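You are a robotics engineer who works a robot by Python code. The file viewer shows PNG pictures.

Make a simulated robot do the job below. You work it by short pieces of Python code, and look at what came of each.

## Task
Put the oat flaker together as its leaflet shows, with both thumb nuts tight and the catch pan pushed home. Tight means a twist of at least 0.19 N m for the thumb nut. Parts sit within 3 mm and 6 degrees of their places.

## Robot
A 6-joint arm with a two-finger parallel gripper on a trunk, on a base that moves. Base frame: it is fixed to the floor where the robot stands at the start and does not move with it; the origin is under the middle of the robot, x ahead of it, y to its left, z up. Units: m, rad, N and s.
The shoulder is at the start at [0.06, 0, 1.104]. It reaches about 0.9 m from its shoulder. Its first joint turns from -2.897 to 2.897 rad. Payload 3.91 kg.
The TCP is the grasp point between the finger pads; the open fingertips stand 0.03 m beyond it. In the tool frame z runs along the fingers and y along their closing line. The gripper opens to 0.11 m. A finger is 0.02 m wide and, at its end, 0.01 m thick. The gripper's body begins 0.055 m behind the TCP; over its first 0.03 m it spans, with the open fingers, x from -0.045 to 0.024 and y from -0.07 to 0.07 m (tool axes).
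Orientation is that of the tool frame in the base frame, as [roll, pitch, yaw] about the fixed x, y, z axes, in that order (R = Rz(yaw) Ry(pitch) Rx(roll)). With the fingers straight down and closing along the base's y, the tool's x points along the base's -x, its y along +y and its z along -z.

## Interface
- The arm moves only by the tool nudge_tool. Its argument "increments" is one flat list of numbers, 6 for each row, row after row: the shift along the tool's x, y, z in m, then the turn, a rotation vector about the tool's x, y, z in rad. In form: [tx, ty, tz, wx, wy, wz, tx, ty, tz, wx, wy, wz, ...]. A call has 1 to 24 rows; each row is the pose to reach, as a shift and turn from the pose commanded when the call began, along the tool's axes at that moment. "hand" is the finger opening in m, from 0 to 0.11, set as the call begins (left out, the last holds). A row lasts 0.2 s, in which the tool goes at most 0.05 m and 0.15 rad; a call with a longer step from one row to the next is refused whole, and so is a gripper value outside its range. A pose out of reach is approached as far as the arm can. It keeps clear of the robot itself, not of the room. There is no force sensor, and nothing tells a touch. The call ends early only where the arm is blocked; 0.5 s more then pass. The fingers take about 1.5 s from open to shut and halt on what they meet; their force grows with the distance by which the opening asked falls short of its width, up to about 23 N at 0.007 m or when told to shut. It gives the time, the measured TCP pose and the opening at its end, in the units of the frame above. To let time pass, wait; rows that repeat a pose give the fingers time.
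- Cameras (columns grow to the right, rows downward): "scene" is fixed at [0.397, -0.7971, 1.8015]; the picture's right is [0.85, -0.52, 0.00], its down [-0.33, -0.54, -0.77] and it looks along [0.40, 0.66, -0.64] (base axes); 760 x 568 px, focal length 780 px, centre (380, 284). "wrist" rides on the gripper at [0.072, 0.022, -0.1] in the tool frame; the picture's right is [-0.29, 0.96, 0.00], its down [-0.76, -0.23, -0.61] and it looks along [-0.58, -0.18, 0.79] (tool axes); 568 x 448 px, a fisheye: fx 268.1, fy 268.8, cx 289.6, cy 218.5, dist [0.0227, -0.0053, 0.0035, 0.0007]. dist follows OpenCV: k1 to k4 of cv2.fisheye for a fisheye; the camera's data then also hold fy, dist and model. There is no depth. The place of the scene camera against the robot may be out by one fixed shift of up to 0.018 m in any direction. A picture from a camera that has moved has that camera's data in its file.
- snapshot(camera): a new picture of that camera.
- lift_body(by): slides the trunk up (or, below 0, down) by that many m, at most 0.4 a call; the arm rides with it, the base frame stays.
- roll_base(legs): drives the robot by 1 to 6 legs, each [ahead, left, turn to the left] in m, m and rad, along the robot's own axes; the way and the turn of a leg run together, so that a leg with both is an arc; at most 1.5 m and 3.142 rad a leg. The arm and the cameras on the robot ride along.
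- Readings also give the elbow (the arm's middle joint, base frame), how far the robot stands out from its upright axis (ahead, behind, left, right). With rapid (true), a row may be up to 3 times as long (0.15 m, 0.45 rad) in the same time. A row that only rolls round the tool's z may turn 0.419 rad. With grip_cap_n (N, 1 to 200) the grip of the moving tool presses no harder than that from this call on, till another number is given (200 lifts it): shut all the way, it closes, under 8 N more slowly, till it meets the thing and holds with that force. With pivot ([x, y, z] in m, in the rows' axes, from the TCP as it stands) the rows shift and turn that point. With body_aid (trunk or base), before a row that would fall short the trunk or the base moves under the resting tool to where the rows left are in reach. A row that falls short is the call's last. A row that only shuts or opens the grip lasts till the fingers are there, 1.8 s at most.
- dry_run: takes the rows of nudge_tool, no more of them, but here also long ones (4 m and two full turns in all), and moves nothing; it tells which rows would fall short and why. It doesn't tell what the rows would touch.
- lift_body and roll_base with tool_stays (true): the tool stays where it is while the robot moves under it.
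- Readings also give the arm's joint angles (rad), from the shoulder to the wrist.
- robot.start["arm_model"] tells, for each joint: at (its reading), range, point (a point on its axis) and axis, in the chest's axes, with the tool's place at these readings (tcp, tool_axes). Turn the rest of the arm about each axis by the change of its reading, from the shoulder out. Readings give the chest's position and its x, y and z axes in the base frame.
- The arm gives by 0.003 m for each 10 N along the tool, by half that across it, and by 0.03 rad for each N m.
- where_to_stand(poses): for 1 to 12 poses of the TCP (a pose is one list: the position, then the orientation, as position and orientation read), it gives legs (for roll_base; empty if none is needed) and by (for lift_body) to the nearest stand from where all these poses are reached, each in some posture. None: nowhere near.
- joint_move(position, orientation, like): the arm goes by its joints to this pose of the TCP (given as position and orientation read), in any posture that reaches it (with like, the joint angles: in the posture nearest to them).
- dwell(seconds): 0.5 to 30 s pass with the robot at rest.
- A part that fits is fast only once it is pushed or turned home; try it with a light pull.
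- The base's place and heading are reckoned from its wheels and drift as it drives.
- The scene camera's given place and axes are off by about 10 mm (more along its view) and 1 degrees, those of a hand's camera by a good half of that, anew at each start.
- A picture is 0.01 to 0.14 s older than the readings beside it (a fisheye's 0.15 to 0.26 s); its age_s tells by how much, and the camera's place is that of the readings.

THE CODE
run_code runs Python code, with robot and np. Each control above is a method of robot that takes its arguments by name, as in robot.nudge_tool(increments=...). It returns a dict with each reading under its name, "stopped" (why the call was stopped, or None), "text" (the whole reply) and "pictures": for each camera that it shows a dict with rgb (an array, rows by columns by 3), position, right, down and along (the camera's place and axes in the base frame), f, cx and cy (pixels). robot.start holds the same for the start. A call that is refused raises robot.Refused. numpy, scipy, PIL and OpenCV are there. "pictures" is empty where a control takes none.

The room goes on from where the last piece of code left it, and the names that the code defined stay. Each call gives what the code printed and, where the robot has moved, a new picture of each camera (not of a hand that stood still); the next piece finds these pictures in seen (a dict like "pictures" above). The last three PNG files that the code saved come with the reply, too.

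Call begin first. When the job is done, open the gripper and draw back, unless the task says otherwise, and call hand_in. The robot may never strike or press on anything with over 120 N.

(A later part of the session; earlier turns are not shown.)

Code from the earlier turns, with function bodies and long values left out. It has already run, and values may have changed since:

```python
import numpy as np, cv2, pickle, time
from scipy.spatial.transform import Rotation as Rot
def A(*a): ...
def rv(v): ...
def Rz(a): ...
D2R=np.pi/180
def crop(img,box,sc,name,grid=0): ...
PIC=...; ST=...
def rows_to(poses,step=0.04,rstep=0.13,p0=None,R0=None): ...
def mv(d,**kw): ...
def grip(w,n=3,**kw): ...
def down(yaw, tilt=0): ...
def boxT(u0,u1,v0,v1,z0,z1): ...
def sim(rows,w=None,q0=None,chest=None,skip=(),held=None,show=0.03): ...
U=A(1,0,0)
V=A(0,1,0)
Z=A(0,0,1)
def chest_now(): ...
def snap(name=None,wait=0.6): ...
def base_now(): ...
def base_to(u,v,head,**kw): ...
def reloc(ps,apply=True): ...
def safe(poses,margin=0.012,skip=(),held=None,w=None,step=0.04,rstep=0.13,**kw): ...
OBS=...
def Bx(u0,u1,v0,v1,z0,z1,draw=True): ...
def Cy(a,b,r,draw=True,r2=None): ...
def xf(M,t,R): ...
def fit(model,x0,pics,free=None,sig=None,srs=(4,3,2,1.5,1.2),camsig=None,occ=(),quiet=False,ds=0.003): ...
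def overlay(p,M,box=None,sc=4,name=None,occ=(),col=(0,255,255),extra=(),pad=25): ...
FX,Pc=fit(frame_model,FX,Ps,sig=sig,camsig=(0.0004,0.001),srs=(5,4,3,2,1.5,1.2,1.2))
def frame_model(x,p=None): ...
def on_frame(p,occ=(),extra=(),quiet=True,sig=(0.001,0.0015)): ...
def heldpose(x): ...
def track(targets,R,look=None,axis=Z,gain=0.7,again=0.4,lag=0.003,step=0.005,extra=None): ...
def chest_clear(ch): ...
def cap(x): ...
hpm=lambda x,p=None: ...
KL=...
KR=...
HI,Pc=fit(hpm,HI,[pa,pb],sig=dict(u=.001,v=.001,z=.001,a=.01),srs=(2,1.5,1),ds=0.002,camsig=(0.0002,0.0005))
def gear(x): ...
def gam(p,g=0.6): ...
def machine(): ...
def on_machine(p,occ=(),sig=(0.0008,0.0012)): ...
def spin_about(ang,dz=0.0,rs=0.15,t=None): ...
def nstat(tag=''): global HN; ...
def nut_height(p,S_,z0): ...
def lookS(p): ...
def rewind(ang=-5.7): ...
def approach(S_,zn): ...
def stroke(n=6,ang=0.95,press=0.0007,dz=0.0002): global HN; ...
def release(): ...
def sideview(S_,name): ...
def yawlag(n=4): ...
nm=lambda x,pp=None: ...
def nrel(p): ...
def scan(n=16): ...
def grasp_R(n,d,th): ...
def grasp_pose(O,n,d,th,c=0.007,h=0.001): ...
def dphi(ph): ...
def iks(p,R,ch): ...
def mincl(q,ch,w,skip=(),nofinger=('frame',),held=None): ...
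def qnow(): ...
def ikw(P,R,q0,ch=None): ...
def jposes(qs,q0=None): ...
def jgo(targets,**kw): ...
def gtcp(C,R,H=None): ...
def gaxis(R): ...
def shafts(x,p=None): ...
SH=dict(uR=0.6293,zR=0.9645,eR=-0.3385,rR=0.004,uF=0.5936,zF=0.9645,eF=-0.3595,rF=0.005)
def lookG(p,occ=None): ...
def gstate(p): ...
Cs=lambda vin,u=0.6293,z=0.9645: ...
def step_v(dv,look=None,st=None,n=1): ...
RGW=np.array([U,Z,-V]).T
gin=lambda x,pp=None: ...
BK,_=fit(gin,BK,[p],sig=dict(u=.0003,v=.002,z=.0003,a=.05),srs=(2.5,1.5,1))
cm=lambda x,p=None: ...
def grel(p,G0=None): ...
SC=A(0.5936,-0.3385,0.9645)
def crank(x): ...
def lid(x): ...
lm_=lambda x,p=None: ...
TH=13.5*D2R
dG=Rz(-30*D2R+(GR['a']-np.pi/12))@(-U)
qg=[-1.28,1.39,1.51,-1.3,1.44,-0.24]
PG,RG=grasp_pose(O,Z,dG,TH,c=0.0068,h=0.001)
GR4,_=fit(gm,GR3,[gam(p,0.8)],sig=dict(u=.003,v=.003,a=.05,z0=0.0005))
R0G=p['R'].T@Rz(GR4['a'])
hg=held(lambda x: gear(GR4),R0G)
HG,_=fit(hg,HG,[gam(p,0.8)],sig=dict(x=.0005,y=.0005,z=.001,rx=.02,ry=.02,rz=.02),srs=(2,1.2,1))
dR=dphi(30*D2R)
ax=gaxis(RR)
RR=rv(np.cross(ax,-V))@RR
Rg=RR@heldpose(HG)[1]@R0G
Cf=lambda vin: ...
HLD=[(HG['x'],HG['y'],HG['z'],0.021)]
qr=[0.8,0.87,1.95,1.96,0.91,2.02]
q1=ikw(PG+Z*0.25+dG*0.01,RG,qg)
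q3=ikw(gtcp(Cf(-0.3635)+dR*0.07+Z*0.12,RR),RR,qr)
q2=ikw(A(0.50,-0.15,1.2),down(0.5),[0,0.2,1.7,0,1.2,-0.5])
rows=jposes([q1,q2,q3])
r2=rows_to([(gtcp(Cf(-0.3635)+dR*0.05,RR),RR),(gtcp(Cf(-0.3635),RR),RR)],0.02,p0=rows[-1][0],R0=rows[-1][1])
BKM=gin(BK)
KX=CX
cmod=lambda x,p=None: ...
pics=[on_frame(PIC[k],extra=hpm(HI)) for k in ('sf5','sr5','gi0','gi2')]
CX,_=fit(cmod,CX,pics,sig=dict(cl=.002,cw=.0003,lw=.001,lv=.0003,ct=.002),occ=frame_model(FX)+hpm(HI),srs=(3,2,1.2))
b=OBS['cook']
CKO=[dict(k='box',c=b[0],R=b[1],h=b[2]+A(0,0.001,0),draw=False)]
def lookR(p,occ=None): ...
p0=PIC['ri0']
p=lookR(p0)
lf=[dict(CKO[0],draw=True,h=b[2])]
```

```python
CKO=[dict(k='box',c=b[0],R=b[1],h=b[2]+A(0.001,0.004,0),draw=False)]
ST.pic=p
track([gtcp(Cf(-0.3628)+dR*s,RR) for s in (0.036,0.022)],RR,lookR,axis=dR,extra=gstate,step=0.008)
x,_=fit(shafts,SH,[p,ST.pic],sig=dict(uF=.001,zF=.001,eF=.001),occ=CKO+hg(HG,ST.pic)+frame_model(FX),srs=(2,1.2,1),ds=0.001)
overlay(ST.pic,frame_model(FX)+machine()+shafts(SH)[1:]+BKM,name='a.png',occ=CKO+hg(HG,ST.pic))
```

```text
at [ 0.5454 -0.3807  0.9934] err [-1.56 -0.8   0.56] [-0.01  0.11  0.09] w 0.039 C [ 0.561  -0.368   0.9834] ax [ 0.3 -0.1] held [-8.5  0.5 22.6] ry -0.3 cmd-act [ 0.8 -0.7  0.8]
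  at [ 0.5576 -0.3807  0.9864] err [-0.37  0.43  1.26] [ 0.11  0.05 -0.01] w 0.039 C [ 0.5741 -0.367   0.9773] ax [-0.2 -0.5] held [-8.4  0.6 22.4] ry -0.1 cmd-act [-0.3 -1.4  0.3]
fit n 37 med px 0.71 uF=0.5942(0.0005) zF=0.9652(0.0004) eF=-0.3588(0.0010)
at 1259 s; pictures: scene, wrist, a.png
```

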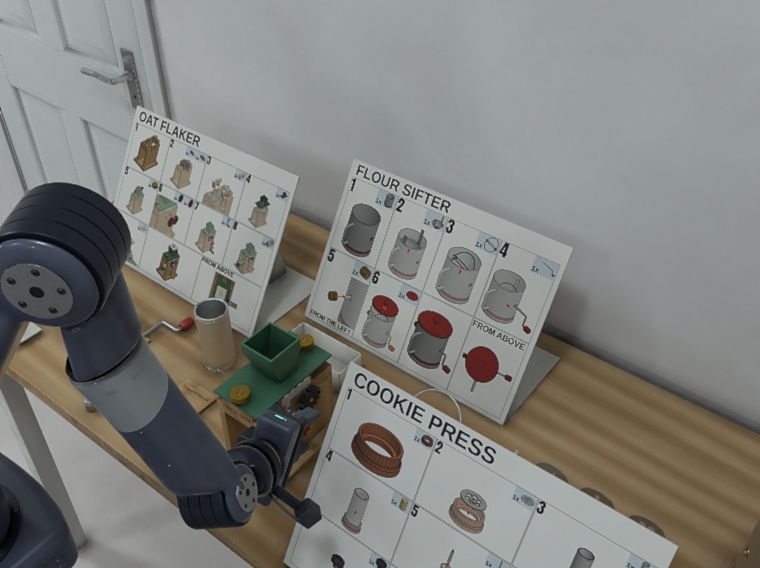

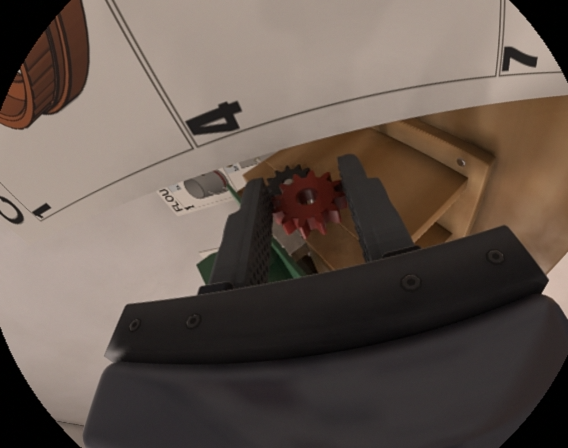

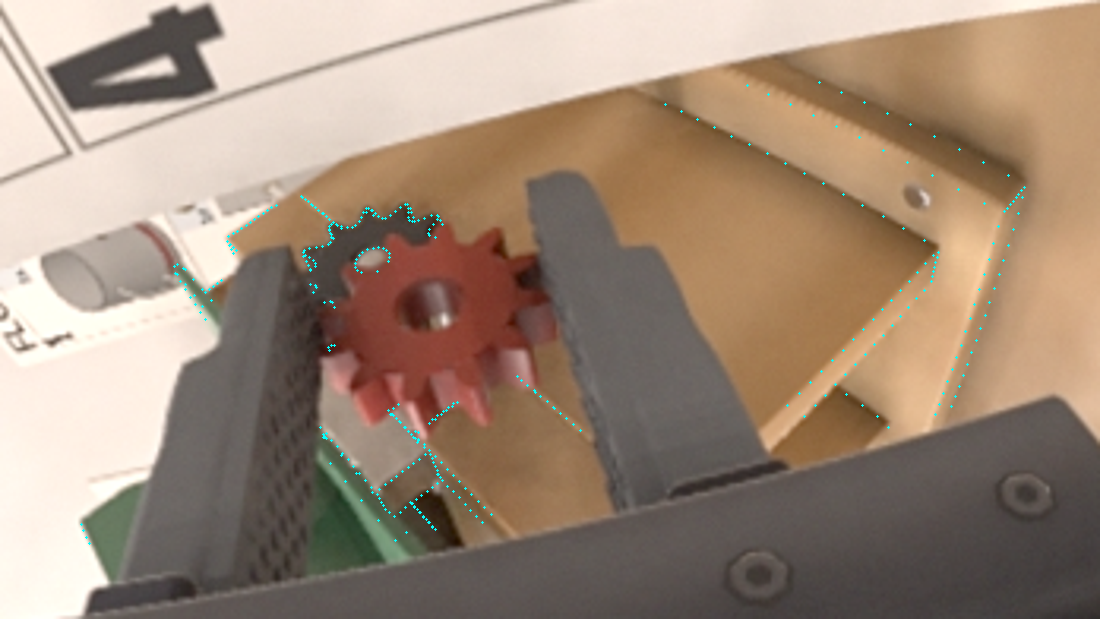

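```python
cs=[]
for k in range(2):
    p0=snap(); p=lookR(p0); cs.append(p['tcp']-p0['tcp']); print((p['tcp']-p0['tcp'])*1000,Rot.from_matrix(p['R']@p0['R'].T).as_rotvec()/D2R)
p0=PIC['ri0']; p1=lookR(p0); cs.append(p1['tcp']-p0['tcp']); print(cs[-1]*1000)
off=np.mean(cs,0); ST.g=ST.g+off; ST.p=ST.p+off; print('offset',off*1000)
def lookR(p,occ=None):
    q=on_frame(gam(p,0.7),occ=CKO+(hg(HG,p) if occ is None else list(occ)),extra=machine()+shafts(SH)[1:]+BKM,sig=(0.0006,0.001)); q['dk']=(q['tcp']-p['tcp'])*1000; return q
gs2=lambda p: gstate(p)+' vis-kin %s'%np.round(p['dk'],1)
ST.pic=lookR(snap())
track([gtcp(Cf(-0.3625)+dR*s,RR) for s in (0.012,0.004,0.001,0.0)],RR,lookR,axis=dR,extra=gs2,step=0.005)
overlay(ST.pic,frame_model(FX)+machine()+shafts(SH)[1:]+BKM,name='a.png',occ=CKO+hg(HG,ST.pic))
```

```text
[ 0.1581  1.4033 -0.0619] [ 0.0587 -0.0505 -0.0079]
[ 0.1674  1.323  -0.0311] [ 0.0592 -0.0597 -0.0012]
[ 0.8277  1.838  -0.589 ]
offset [ 0.3844  1.5214 -0.2273]
  at [ 0.5662 -0.3804  0.9814] err [0.15 0.29 0.4 ] [0.12 0.1  0.04] w 0.039 C [ 0.5834 -0.3667  0.9713] ax [ 0.2 -0.6] held [-8.5  0.6 22.5] ry -0.4 cmd-act [-0.  -0.5 -0.1] vis-kin [0.4 0.8 0.6]
  at [ 0.5731 -0.3804  0.9774] err [ 0.64 -1.2   0.73] [-0.22 -0.14  0.03] w 0.039 C [ 0.5907 -0.3682  0.9677] ax [ 0.9 -0.6] held [-8.6  0.6 22.4] ry -1.3 cmd-act [-0.7  0.8 -0.7] vis-kin [-0.1  0.1  0.9]
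  at [ 0.5757 -0.3804  0.9759] err [-0.7   0.95  0.08] [-0.26 -0.2   0.04] w 0.039 C [ 0.592  -0.3661  0.9656] ax [ 1.1 -0.5] held [-8.6  0.6 22.3] ry -1.3 cmd-act [ 0.3 -0.5 -0.6] vis-kin [0.3 0.3 0.2]
  at [ 0.5766 -0.3804  0.9754] err [ 0.29  0.72 -0.09] [-0.23 -0.2   0.03] w 0.039 C [ 0.5939 -0.3662  0.9648] ax [ 0.9 -0.5] held [-8.7  0.6 22.5] ry -1.2 cmd-act [-0.6 -0.9 -0.3] vis-kin [ 0.6 -0.   0.6]
at 1266 s; pictures: scene, wrist, a.png
```

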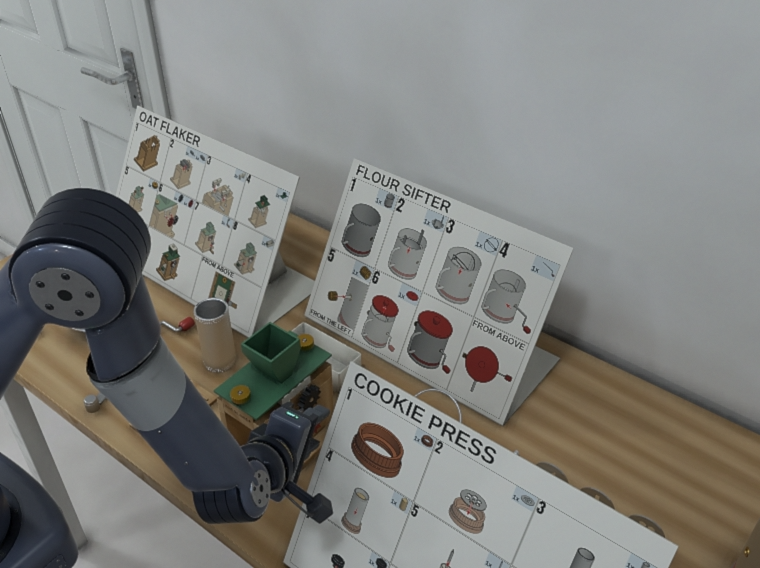

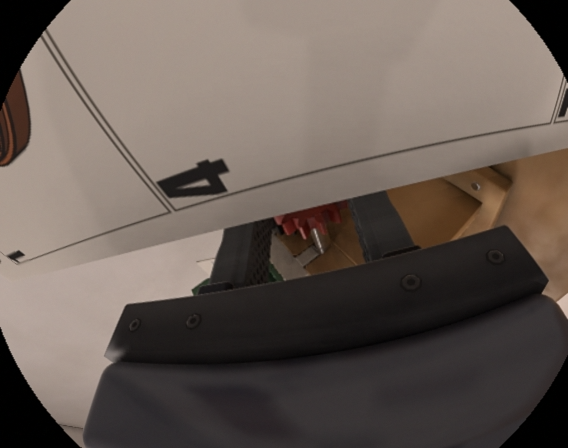

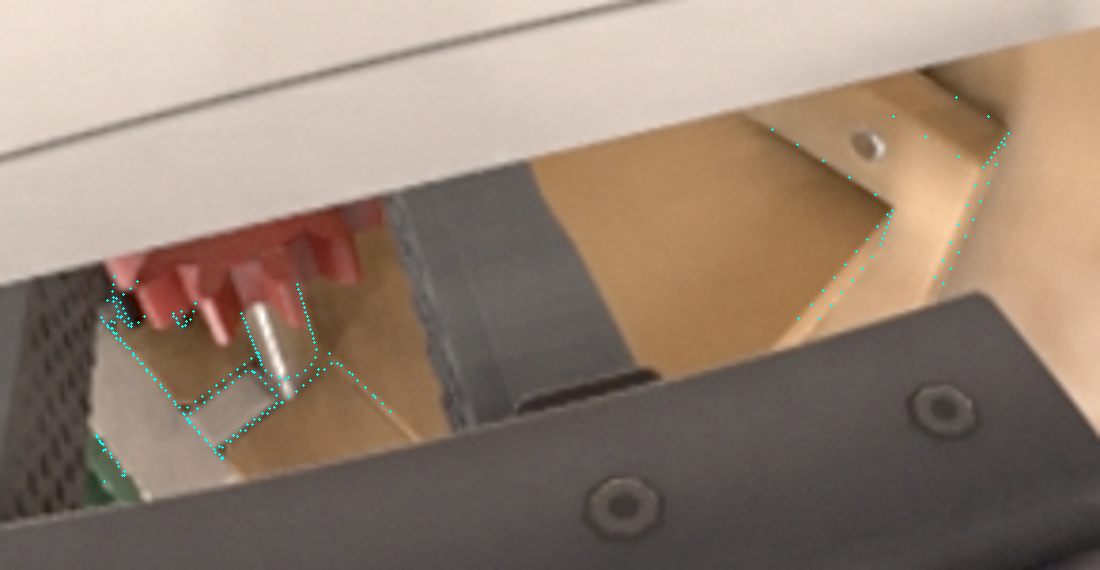

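```python
def gstate(p):
    x,_=fit(hg,HG,[p],sig=dict(x=.0005,y=.0003,z=.0005,rx=.01,ry=.03,rz=.01),srs=(1.5,1),quiet=True,occ=CKO); t,Rr=heldpose(x)
    C=p['tcp']+p['R']@t; a=p['R']@Rr@R0G@Z
    return 'C %s ax %s held %s ry %.1f cmd-act %s'%(np.round(C,4),np.round(a[[0,2]]/D2R,1),np.round(t*1000,1),x['ry']/D2R,np.round((ST.p-p['tcp'])*1000,1))
ok=track([gtcp(Cf(v),RR) for v in (-0.3605,-0.359,-0.3575,-0.356,-0.3545,-0.353,-0.351)],RR,lookR,axis=V,gain=0.4,again=0.3,lag=0.0025,extra=gs2)
crop(gam(ST.pic,1.0),(220,150,420,290),5,'a.png')
```

```text
at [ 0.5766 -0.3784  0.9754] err [-0.32 -0.47  0.2 ] [0.11 0.2  0.11] w 0.039 C [ 0.5932 -0.3651  0.9651] ax [ 1.2 -1.1] held [-8.8  0.6 22.5] ry -1.5 cmd-act [-0.1 -0.4 -0.5] vis-kin [-0.5  0.3  0.6]
  at [ 0.5766 -0.3769  0.9754] err [ 0.1  -0.41  0.4 ] [0.09 0.21 0.07] w 0.039 C [ 0.5936 -0.3636  0.9654] ax [ 1.5 -1.1] held [-8.8  0.5 22.4] ry -1.8 cmd-act [-0.4 -0.5 -0.8] vis-kin [-0.2  0.5  0.2]
  at [ 0.5766 -0.3754  0.9754] err [ 0.61 -0.77 -0.43] [0.17 0.18 0.01] w 0.039 C [ 0.5942 -0.3625  0.9646] ax [ 1.3 -1. ] held [-8.7  0.5 22.5] ry -1.6 cmd-act [-0.9 -0.1 -0.2] vis-kin [0.1 0.3 0.7]
  at [ 0.5766 -0.3739  0.9754] err [ 0.15  0.66 -0.38] [0.17 0.21 0.05] w 0.039 C [ 0.5937 -0.3598  0.9645] ax [ 0.6 -0.6] held [-8.5  0.6 22.5] ry -0.8 cmd-act [-0.7 -1.6 -0. ] vis-kin [0.2 0.4 0.4]
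  at [ 0.5766 -0.3724  0.9754] err [-0.13  0.32  0.21] [ 0.11 -0.25 -0.26] w 0.039 C [ 0.5935 -0.3588  0.9653] ax [ 0.5 -0.7] held [-8.5  0.6 22.4] ry -1.0 cmd-act [-0.5 -1.2 -0.5] vis-kin [0.2 0.9 0.4]
  at [ 0.5766 -0.3709  0.9754] err [-0.12  0.64 -0.25] [ 0.13 -0.23 -0.29] w 0.039 C [ 0.5935 -0.3571  0.9648] ax [-0.1 -0.7] held [-8.4  0.5 22.3] ry -0.5 cmd-act [-0.4 -1.6 -0.1] vis-kin [0.5 0.4 0.4]
  at [ 0.5766 -0.3689  0.9754] err [-0.29 -0.02 -0.  ] [ 0.11 -0.2  -0.32] w 0.039 C [ 0.5935 -0.3556  0.965 ] ax [ 0.3 -0.5] held [-8.6  0.6 22.5] ry -0.8 cmd-act [-0.2 -0.9 -0.2] vis-kin [-0.3  0.4  0.4]
at 1274 s; pictures: scene, wrist, a.png
```

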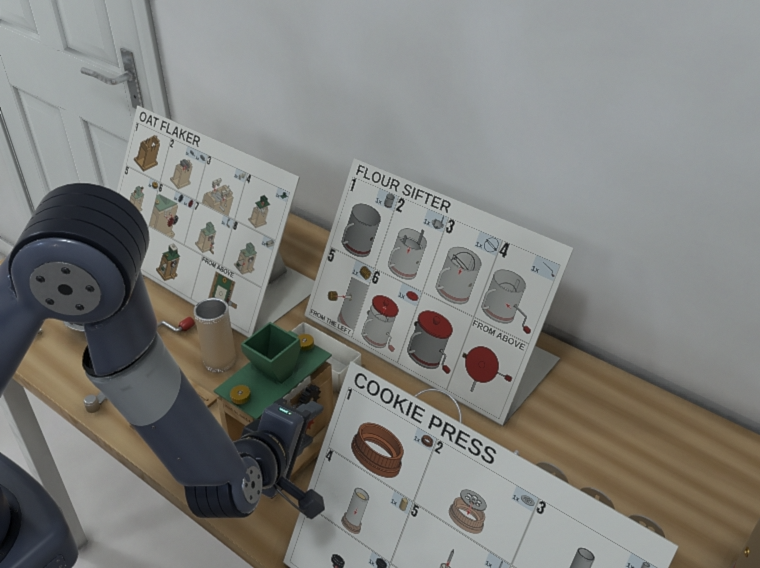

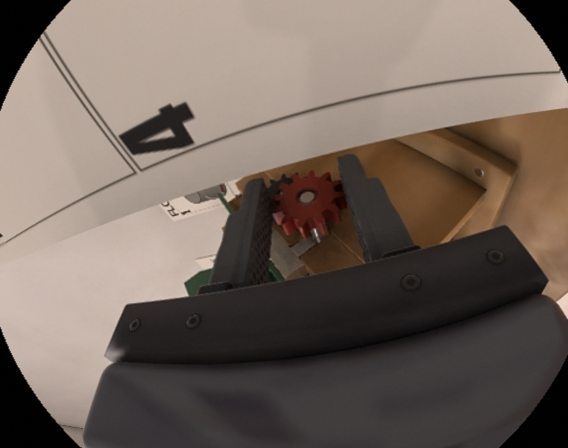

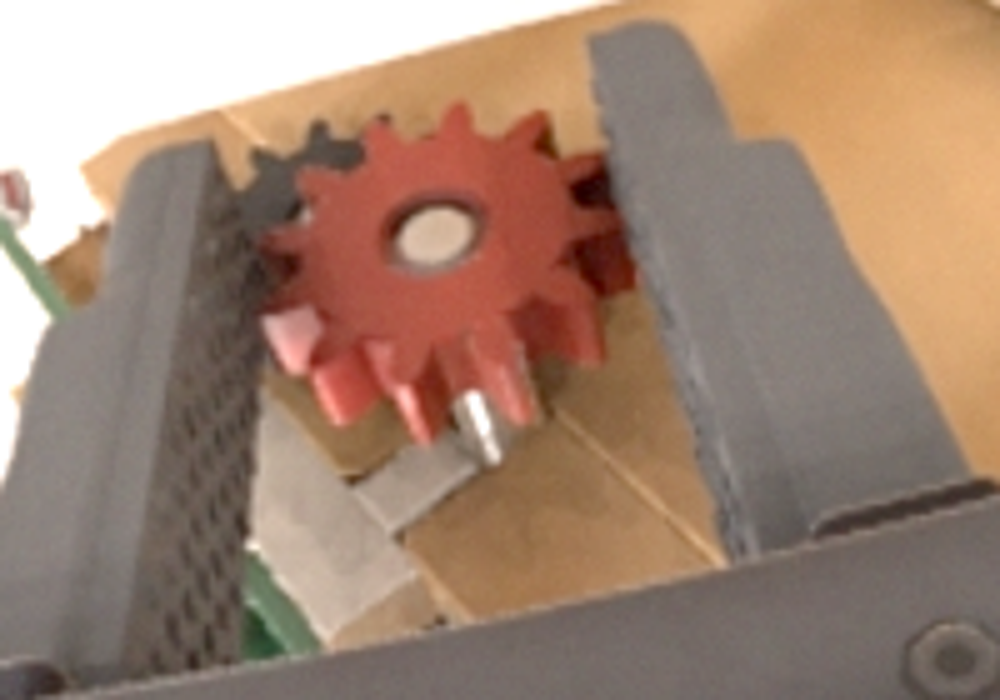

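```python
ok=track([gtcp(Cf(v),RR) for v in (-0.348,-0.345,-0.342,-0.3395)],RR,lookR,axis=V,gain=0.4,again=0.3,lag=0.0025,extra=gs2)
p=ST.pic; BK2,_=fit(gin,BK,[p],sig=dict(v=.001,a=.05),srs=(2,1.5,1),occ=CKO+hg(HG,p))
Rg=p['R']@heldpose(HG)[1]@R0G; print('red tooth angle',(np.degrees(np.arctan2(Rg[2,0],Rg[0,0])))%30,'black',BK2['a']/D2R)
overlay(p,hg(HG,p),name='a.png',occ=CKO,extra=gin(BK2),box=(240,140,380,260),sc=7)
```

```text
at [ 0.5766 -0.3659  0.9754] err [-0.04  1.12 -1.39] [ 0.04 -0.01 -0.  ] w 0.039 C [ 0.5937 -0.3515  0.9636] ax [ 0.2 -0.3] held [-8.4  0.5 22.5] ry -0.4 cmd-act [-0.3 -2.   1.2] vis-kin [0.5 0.1 0.3]
  at [ 0.5766 -0.3629  0.9754] err [-0.03  0.21  0.46] [-0.06  0.06 -0.  ] w 0.039 C [ 0.5937 -0.3494  0.9653] ax [ 0.1 -0.3] held [-8.4  0.6 22.6] ry -0.3 cmd-act [-0.3 -1.1 -0.1] vis-kin [-0.3 -0.3  0.3]
  at [ 0.5766 -0.3599  0.9754] err [ 0.19 -0.21  0.38] [-0.07  0.08 -0.03] w 0.039 C [ 0.5939 -0.3468  0.9653] ax [-0.  -0.4] held [-8.4  0.5 22.5] ry -0.3 cmd-act [-0.6 -0.7 -0.2] vis-kin [0.7 0.3 0.2]
  at [ 0.5766 -0.3574  0.9754] err [ 0.01 -0.37  0.54] [-0.02  0.06 -0.03] w 0.039 C [ 0.5938 -0.3444  0.9654] ax [-0.1 -0.3] held [-8.5  0.6 22.6] ry -0.2 cmd-act [-0.4 -0.5 -0.5] vis-kin [0.6 0.1 0.1]
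fit n 56 med px 0.33 v=-0.3326(0.0001) a=0.0115(0.0085)
red tooth angle 14.774309891576772 black 0.6578930512666449
at 1279 s; pictures: scene, wrist, a.png
```

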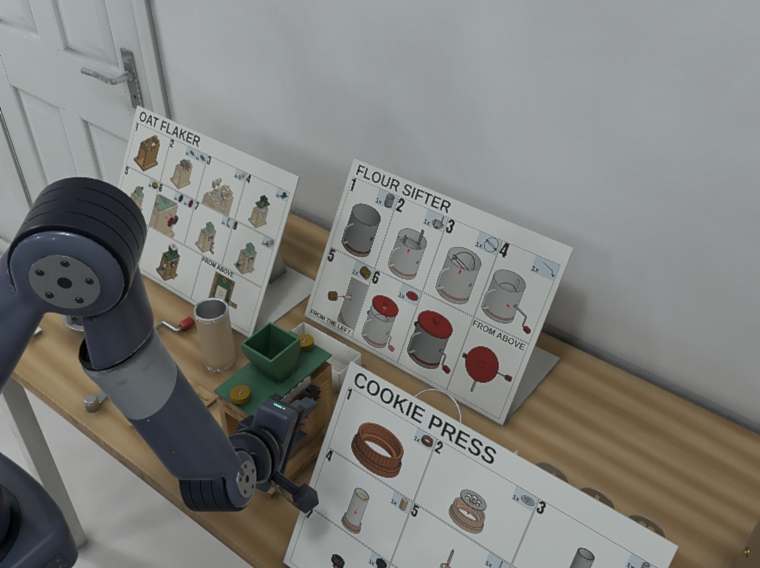

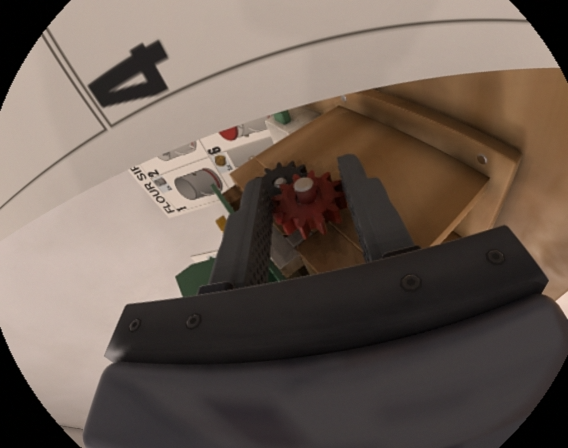

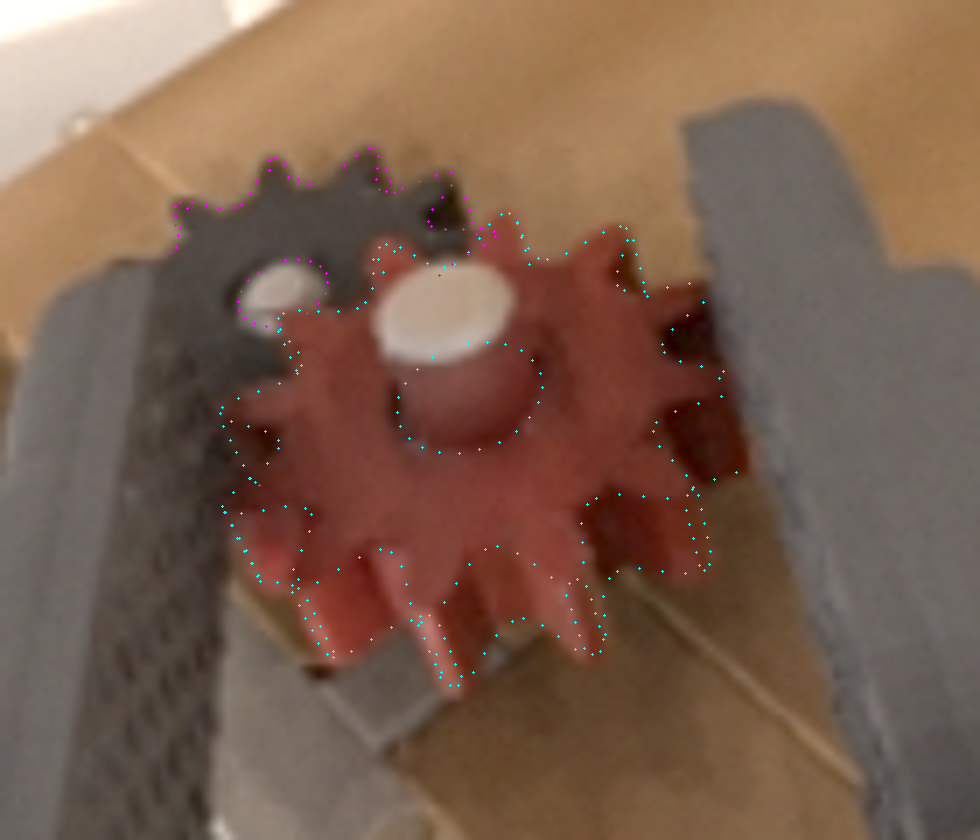

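```python
ok=track([gtcp(Cf(v),RR) for v in (-0.338,-0.3365,-0.335,-0.3335,-0.332,-0.3305,-0.329,-0.328,-0.327,-0.326,-0.325,-0.324)],RR,lookR,axis=V,gain=0.3,again=0.15,lag=0.0035,extra=gstate)
p=ST.pic; overlay(p,hg(HG,p),name='a.png',occ=CKO,extra=gin(BK2),box=(240,140,380,260),sc=7)
```

```text
at [ 0.5766 -0.3559  0.9754] err [-0.52 -0.27 -0.7 ] [ 0.03 -0.07 -0.03] w 0.039 C [ 0.5931 -0.3429  0.9643] ax [ 0.1 -0.4] held [-8.4  0.5 22.4] ry -0.4 cmd-act [ 0.1 -0.2  0.5]
  at [ 0.5766 -0.3544  0.9754] err [-0.55  0.13 -0.03] [ 0.02  0.   -0.02] w 0.039 C [ 0.5931 -0.3409  0.9649] ax [ 0.  -0.3] held [-8.5  0.5 22.5] ry -0.3 cmd-act [ 0.3 -0.6  0.1]
  at [ 0.5766 -0.3529  0.9754] err [-0.01 -0.23 -0.06] [-0.01  0.06 -0.02] w 0.039 C [ 0.5937 -0.3397  0.9648] ax [-0.1 -0.1] held [-8.5  0.6 22.6] ry -0.1 cmd-act [-0.1 -0.3  0.1]
  at [ 0.5766 -0.3514  0.9754] err [-0.15 -0.07  0.24] [-0.    0.01  0.  ] w 0.039 C [ 0.5935 -0.3382  0.9652] ax [ 0.1 -0.3] held [-8.4  0.5 22.5] ry -0.3 cmd-act [ 0.  -0.4 -0.2]
  at [ 0.5766 -0.3499  0.9754] err [0.18 0.06 0.23] [-0.04  0.06 -0.02] w 0.039 C [ 0.5937 -0.3366  0.9652] ax [ 0.2 -0.3] held [-8.4  0.6 22.4] ry -0.4 cmd-act [-0.3 -0.6 -0.2]
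  at [ 0.5766 -0.3484  0.9754] err [ 0.11  0.05 -0.32] [-0.07  0.02  0.05] w 0.039 C [ 0.5937 -0.335   0.9646] ax [ 0.3 -0.2] held [-8.5  0.6 22.4] ry -0.4 cmd-act [-0.2 -0.6  0.2]
  at [ 0.5766 -0.3469  0.9754] err [-0.43 -0.09  0.29] [-0.04  0.05  0.04] w 0.039 C [ 0.5932 -0.3335  0.9652] ax [ 0.3 -0.3] held [-8.6  0.6 22.5] ry -0.5 cmd-act [ 0.3 -0.4 -0.3]
  at [ 0.5766 -0.3459  0.9754] err [ 0.11 -0.88 -0.02] [ 0.15 -0.03 -0.01] w 0.039 C [ 0.5938 -0.3333  0.9649] ax [-0.1 -0.4] held [-8.5  0.6 22.6] ry -0.1 cmd-act [-0.1  0.4 -0. ]
  at [ 0.5766 -0.3449  0.9754] err [ 0.02 -1.81  0.01] [ 0.14 -0.04 -0.  ] w 0.039 C [ 0.5938 -0.3333  0.9649] ax [ 0.  -0.2] held [-8.5  0.6 22.6] ry -0.2 cmd-act [-0.1  1.3 -0.1]
  at [ 0.5766 -0.3439  0.9754] err [ 0.01 -2.43 -0.19] [ 0.06 -0.04 -0.06] w 0.039 C [ 0.5937 -0.3329  0.9647] ax [ 0.  -0.5] held [-8.5  0.5 22.6] ry -0.4 cmd-act [-0.1  1.9  0.1]
  at [ 0.5766 -0.3429  0.9754] err [-0.04 -3.46 -0.1 ] [-0.03 -0.04 -0.09] w 0.039 C [ 0.5937 -0.3329  0.9647] ax [ 0.1 -0.2] held [-8.6  0.6 22.6] ry -0.3 cmd-act [-0.   2.9  0.1]
  at [ 0.5766 -0.3419  0.9754] err [-0.11 -4.45 -0.26] [-0.02 -0.02 -0.27] w 0.039 C [ 0.5937 -0.3329  0.9646] ax [ 0.1 -0.2] held [-8.6  0.6 22.7] ry -0.5 cmd-act [0.  3.9 0.3]
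  LAG
at 1292 s; pictures: scene, wrist, a.png
```

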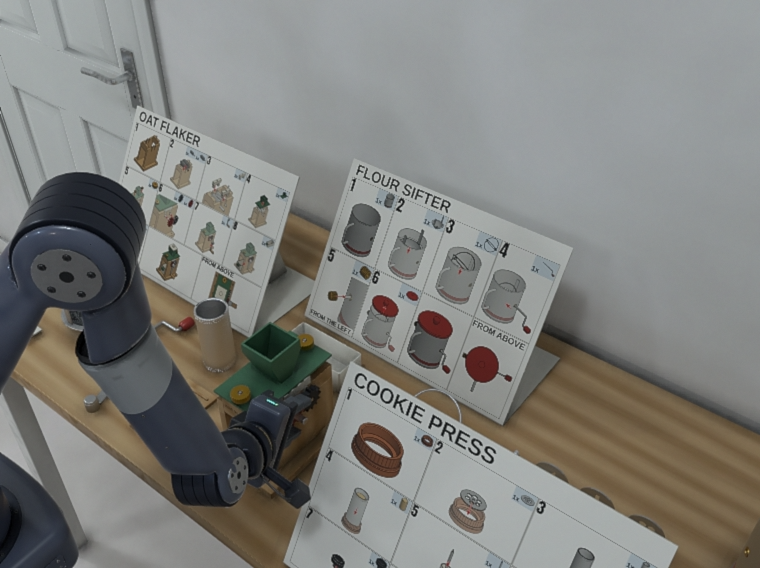

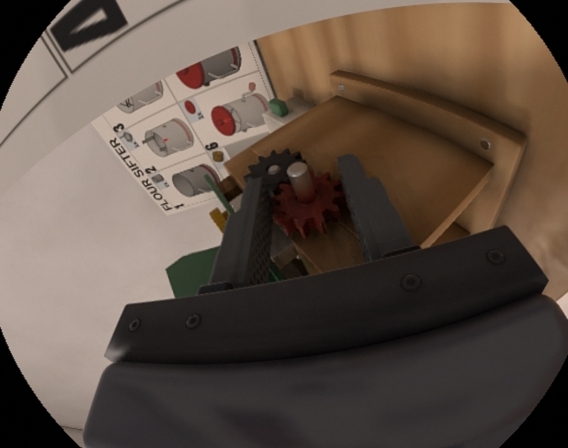

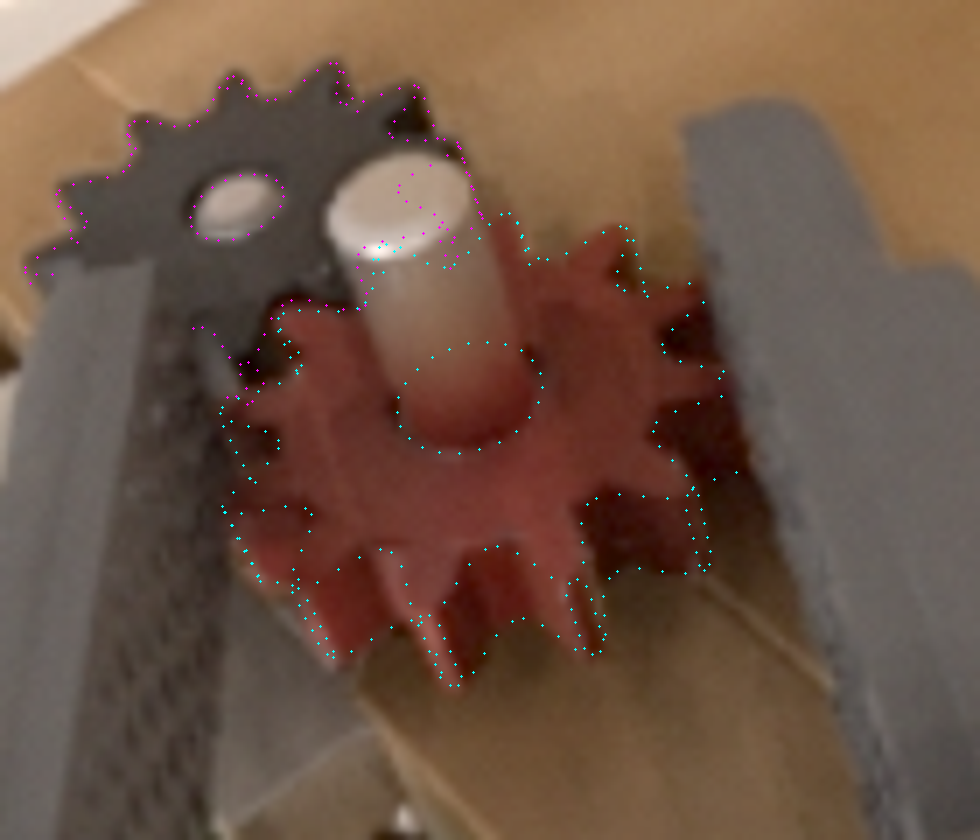

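```python
step_v(0.001,lookR); step_v(-0.0025,lookR,n=2); step_v(-0.001,lookR,n=4)
```

```text
dv +1.0 C [ 0.5937 -0.3331  0.9645] ax [-0.4 -0.1] held [-8.5  0.6 22.6] ry -0.3 cmd-act [0.1 4.8 0.3]
dv -2.5 C [ 0.5935 -0.3334  0.9648] ax [-0.1 -0.2] held [-8.4  0.6 22.5] ry -0.5 cmd-act [0.1 2.7 0. ]
dv -2.5 C [ 0.594  -0.3328  0.9647] ax [ 0.2 -0.3] held [-8.5  0.6 22.7] ry -0.4 cmd-act [-0.2 -0.2  0. ]
dv -1.0 C [ 0.5937 -0.3341  0.9649] ax [ 0.4 -0.3] held [-8.5  0.6 22.6] ry -0.5 cmd-act [-0.   0.1 -0.1]
dv -1.0 C [ 0.5938 -0.334   0.9648] ax [ 0.6 -0.2] held [-8.6  0.6 22.7] ry -0.5 cmd-act [-0.1 -0.9 -0.1]
dv -1.0 C [ 0.5939 -0.3347  0.9647] ax [ 0.4 -0.2] held [-8.5  0.6 22.7] ry -0.4 cmd-act [-0.2 -1.2  0.1]
dv -1.0 C [ 0.5939 -0.3347  0.9648] ax [ 0.6 -0.2] held [-8.5  0.6 22.7] ry -0.5 cmd-act [-0.2 -2.2  0. ]
at 1299 s; pictures: scene, wrist
```

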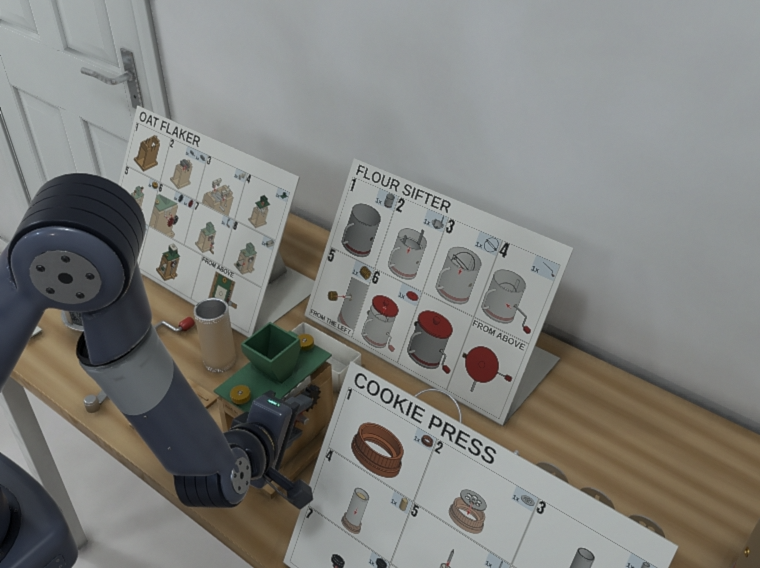

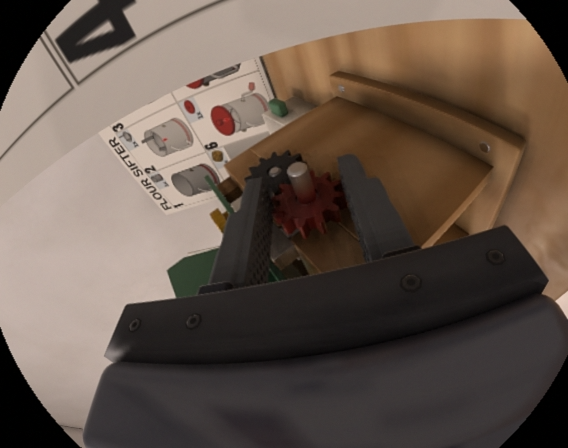

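```python
step_v(-0.001,lookR); step_v(0.003,lookR); step_v(0.0028,lookR); mv([0,-0.0013,0],quiet=True)
grip(0.047,n=3,quiet=True)
mv(dR*0.012-V*0.003,step=0.005,quiet=True); mv(dR*0.025-V*0.006,step=0.01,quiet=True)
p=lookR(snap('ri2'),occ=())
RD=dict(u=0.5938,v=-0.3333,z=0.9648,a=np.pi/12,rx=0,rz=0); ginR=lambda x,pp=None: xf(gear(GR4),A(x['u'],x['v'],x['z']),RGW@Rz(x['a']))
RD,_=fit(ginR,RD,[p],sig=dict(u=.0003,v=.002,z=.0003,a=.05),srs=(2.5,1.5,1),occ=shafts(SH)[1:]); BK,_=fit(gin,BK,[p],sig=dict(v=.002,a=.05),srs=(2.5,1.5,1),occ=shafts(SH)[1:]+ginR(RD))
crop(p,(230,110,370,230),7,'a.png')
```

```text
dv -1.0 C [ 0.5938 -0.3348  0.9646] ax [ 0.8 -0.3] held [-8.6  0.6 22.7] ry -0.6 cmd-act [-0.2 -3.   0.2]
dv +3.0 C [ 0.5936 -0.3353  0.9649] ax [ 0.4 -0.3] held [-8.5  0.6 22.5] ry -0.4 cmd-act [-0.   0.3 -0. ]
dv +2.8 C [ 0.5938 -0.3329  0.9649] ax [ 0.3 -0.2] held [-8.6  0.6 22.7] ry -0.5 cmd-act [-0.1  0.7 -0.1]
fit n 157 med px 0.38 u=0.5939(0.0002) v=-0.3330(0.0002) z=0.9650(0.0001) a=0.2744(0.0048)
fit n 112 med px 0.33 v=-0.3328(0.0001) a=-0.0083(0.0072)
at 1306 s; pictures: scene, wrist, a.png
```

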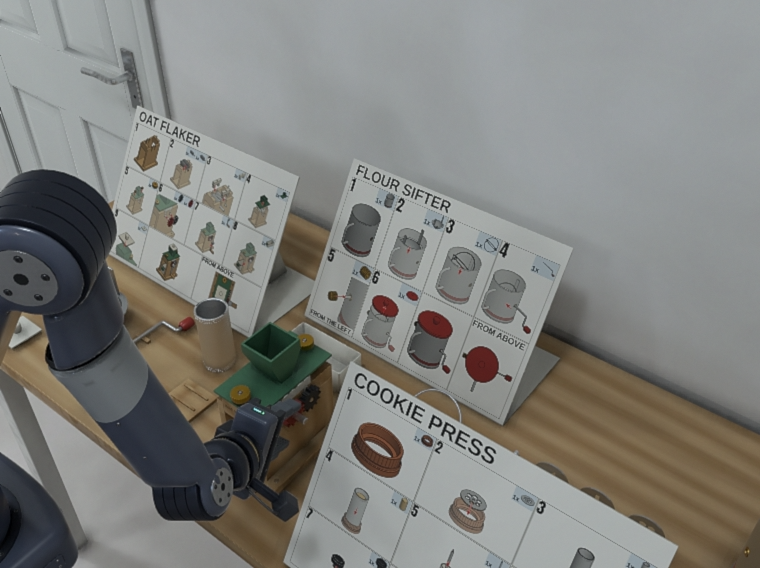

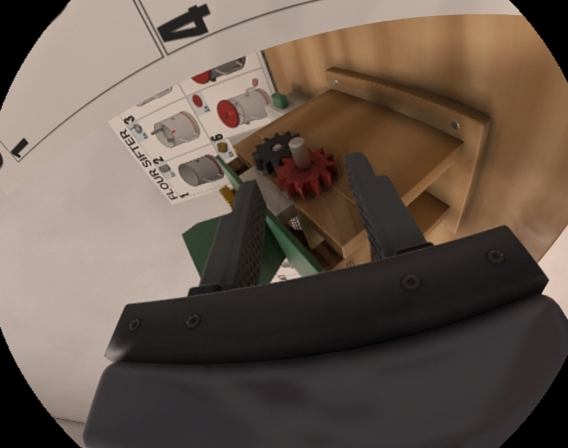

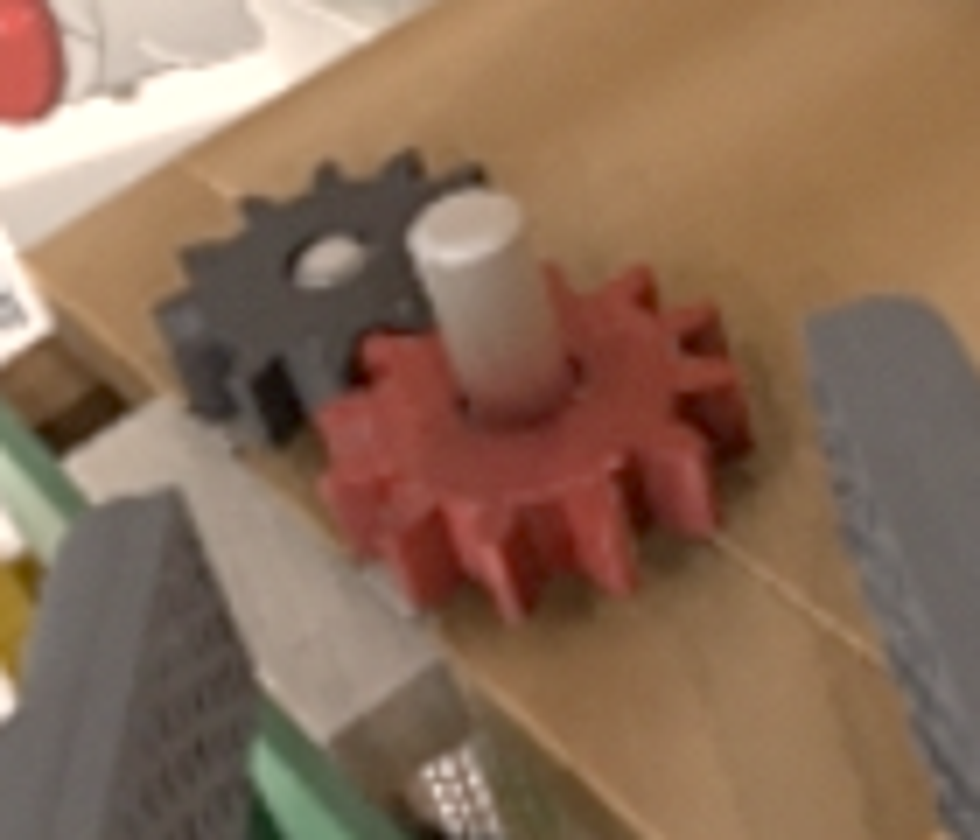

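```python
OBS['gearR']=boxT(0.573,0.614,-0.338,-0.328,0.944,0.985)
safe([(gtcp(Cf(-0.352)+dR*0.07,RR),RR),(gtcp(Cf(-0.3635)+dR*0.07+Z*0.12,RR),RR)],margin=0.004,quiet=True,step=0.03)
jgo([(A(0.50,-0.15,1.26),down(0.3,0.1),[0,0.1,1.6,0,1.3,-0.3])],hand=0.11,quiet=True)
base_to(0.25,-0.30,0.0)
p=snap('b5'); reloc([p]); print(base_now(),chest_clear(chest_now())); p=snap(); pm=on_machine(p,sig=(0.003,0.003)); print('machine corr',(pm['tcp']-p['tcp'])*1000)
crop(gam(PIC['rp2'],0.8),(320,50,470,160),7,'a.png',10)
```

```text
ik err 0.0000 max dq 0.10 q [1.12 0.39 0.   2.   1.35 1.06 2.57] {'frame': (20, 'finger', 0), 'gearR': (27, 'finger', 0)}
ik err 0.0000 max dq 0.06 q [ 0.08 -0.04  0.    1.66  0.03  1.43 -0.33] {}
base [ 0.2512 -0.2941  0.0018] tcp [ 0.6216 -0.3155  1.2602] None t 1321.2
reloc mm [-0.9407  0.7963] deg -0.10686216968130259 n [69] med px 0.09407083320417087
[ 0.2505 -0.2928 -0.    ] (np.float64(0.05332074903052718), 'table')
machine corr [-0.0512 -0.6135 -0.7729]
at 1322 s; pictures: scene, wrist, a.png
```

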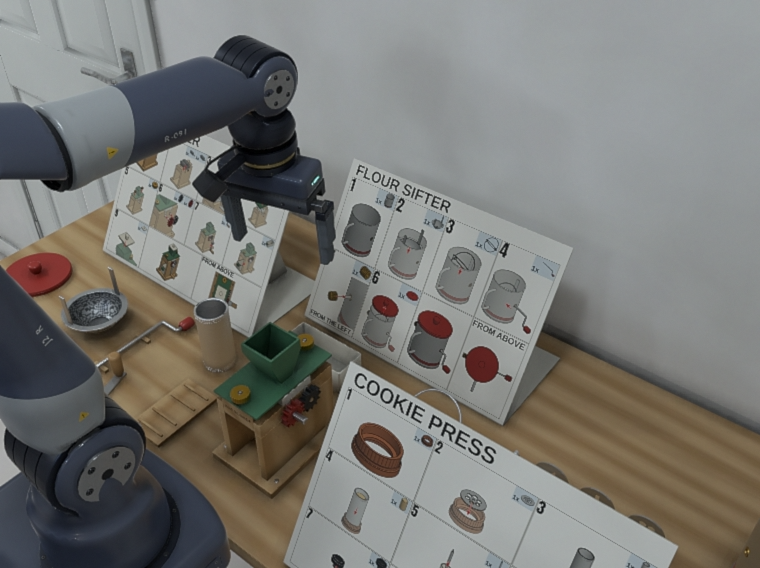

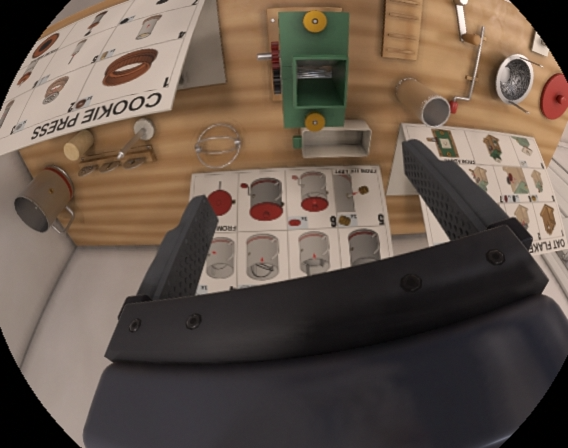

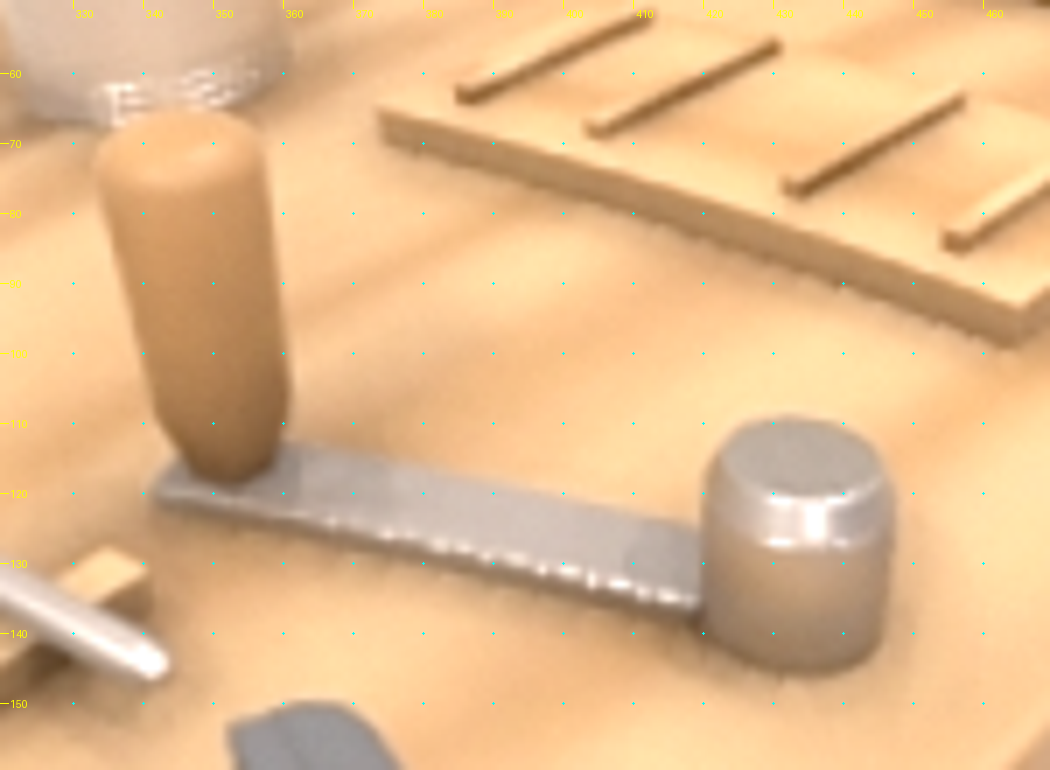

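```python
def crank(x):
    return [Cy((0,0,0),(0,0,x['hh']-x['ch']),x['hr']),Cy((0,0,x['hh']-x['ch']),(0,0,x['hh']),x['cr'],'top'),Bx(0,x['La'],-x['aw'],x['aw'],x['a0'],x['a1']),Cy((x['L'],0,0.016),(x['L'],0,x['gh']-0.003),x['gr'],'side'),Cy((x['L'],0,x['a1']),(x['L'],0,0.016),0.008,False),Cy((x['L'],0,x['gh']-0.003),(x['L'],0,x['gh']),0.008,False)]
KX.update(a1=0.003,hh=0.020,ch=0.005)
KX,pc=fit(cm,KX,[gam(PIC[k],0.9) for k in ('rp1','rp2','rp4','cr8')],sig=dict(u=.002,v=.002,a=.02,hh=.002,ch=.002,hr=.0003,cr=.001,a1=.0015),camsig=(0.0005,0.001),ds=0.002,srs=(3,2,1.5,1.2))
overlay(pc[1],cm(KX),name='a.png')
TH=20*D2R; PH=138*D2R
dK=Rz(KX['a']+(90+180-138)*D2R)@U; print('d',np.degrees(np.arctan2(dK[1],dK[0])))
O=A(KX['u'],KX['v'],0.851); PG,RG=grasp_pose(O,Z,dK,TH,c=0.007,h=0.0045)
for q in iks(PG,RG,chest_now()): print(np.round(q,2),mincl(q,chest_now(),0.04,skip=('crank',),nofinger=('table',)))
P,R=grasp_pose(SC,-V,dphi(PH),TH,c=0.007,h=0.0045)
for q in iks(P,R,chest_now()): print(np.round(q,2),mincl(q,chest_now(),0.03,skip=('shaftF','shaftR','gearB','gearR')))
```

```text
fit n 711 med px 0.33 u=0.4722(0.0003) v=0.0005(0.0003) a=0.2998(0.0014) hh=0.0208(0.0002) ch=0.0045(0.0002) hr=0.0111(0.0001) cr=0.0093(0.0001) a1=0.0031(0.0001)
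  cams mm/deg [[-0.85, 0.01, 0.33, -0.02, 0.02, -0.02], [0.5, -0.54, -0.0, 0.01, -0.04, -0.03], [-0.91, 0.13, 0.36, -0.02, 0.03, -0.01], [1.17, 0.38, 1.94, -0.03, -0.0, 0.0]]
d 149.17979715566963
[-1.62  1.29  0.    1.57 -0.92  1.39 -0.24] (np.float64(0.02161040427134906), 'table/hand')
[-1.62  1.29  0.    1.57  2.22 -1.39  2.9 ] (np.float64(0.021610310911093805), 'table/hand')
[ 0.3   0.94  0.    1.54  0.12  1.55 -1.77] (np.float64(0.01627228235399937), 'frame/hand')
at 1322 s; pictures: a.png
```

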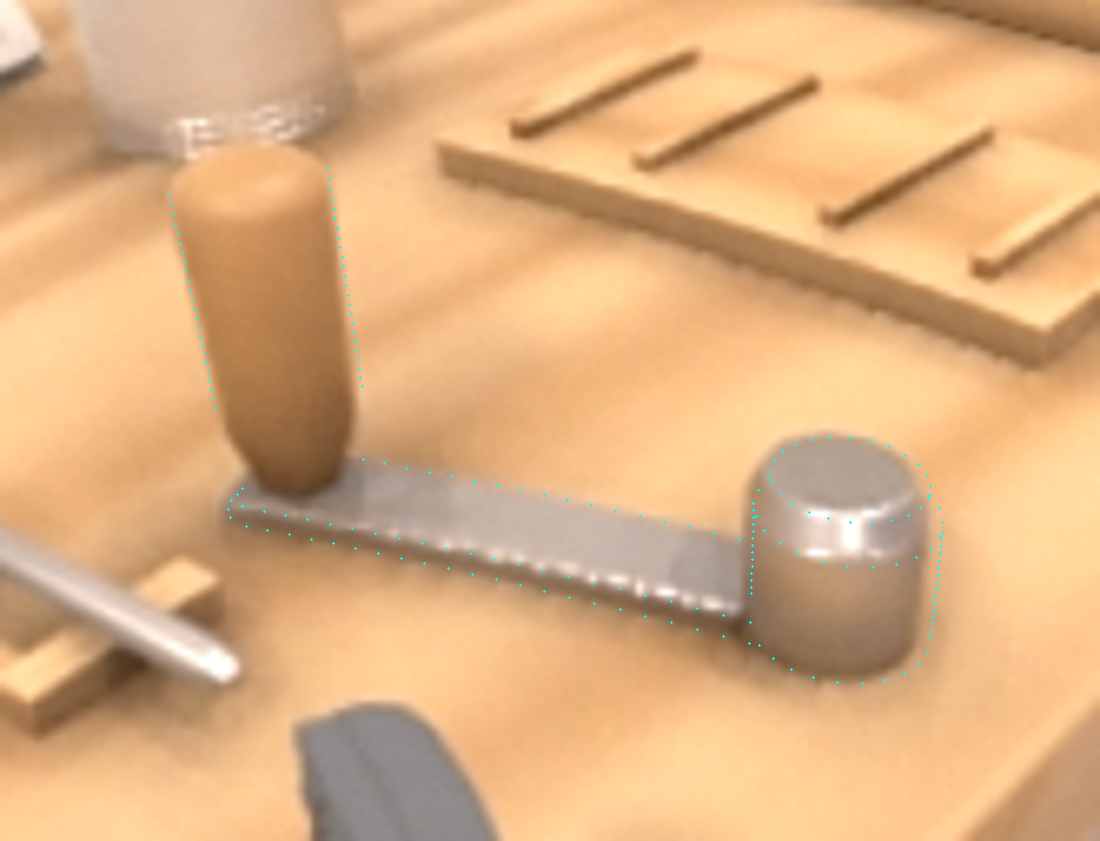

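```python
PG,RG=grasp_pose(O,Z,dK,TH,c=0.004,h=0.0045); qg=[-1.62,1.29,1.57,-0.92,1.39,-0.24]
jgo([(PG+Z*0.25+dK*0.03,RG,qg),(PG+Z*0.07+dK*0.02,RG,qg)],hand=0.04)
pa=snap('kp1'); safe((PG+Z*0.03,RG),margin=0.005,skip=('crank',),step=0.02); p=snap('kp2'); ST.pic=p
KX,pc=fit(cm,KX,[gam(pa,0.9),gam(p,0.9)],sig=dict(u=.002,v=.002,a=.02,z0=0.001,hh=.001,ch=.001,hr=.0003,cr=.0005,a1=.001),camsig=(0.0003,0.0008),ds=0.002,srs=(3,2,1.5,1.2)); overlay(pc[1],cm(KX),name='a.png')
```

```text
ik err 0.0000 max dq 0.08 q [-1.67  1.11  0.    1.62 -0.87  1.48 -0.33] {}
 t 1331.3 p [0.4384 0.0211 0.9456] err mm [ 0.5 -0.6  0.6] deg [-0.1 -0.4 -0. ] w 0.0407 q [-1.67  1.11  0.    1.63 -0.87  1.48 -0.32] 
ik err 0.0000 max dq 0.03 q [-1.63  1.21  0.    1.62 -0.91  1.41 -0.26] {}
 t 1332.8 p [0.4576 0.0117 0.905 ] err mm [ 2.5  0.2 -0. ] deg [-0.  -0.3  0.1] w 0.0407 q [-1.62  1.21  0.    1.62 -0.92  1.41 -0.26] 
fit n 226 med px 0.59 u=0.4718(0.0005) v=0.0009(0.0003) a=0.3013(0.0030) z0=0.8513(0.0008) hh=0.0213(0.0004) ch=0.0038(0.0003) hr=0.0110(0.0001) cr=0.0091(0.0001) a1=0.0024(0.0004)
  cams mm/deg [[-0.12, -0.12, -0.07, -0.01, 0.01, -0.01], [0.13, 0.11, 0.04, 0.01, -0.01, 0.01]]
at 1333 s; pictures: scene, wrist, a.png
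```

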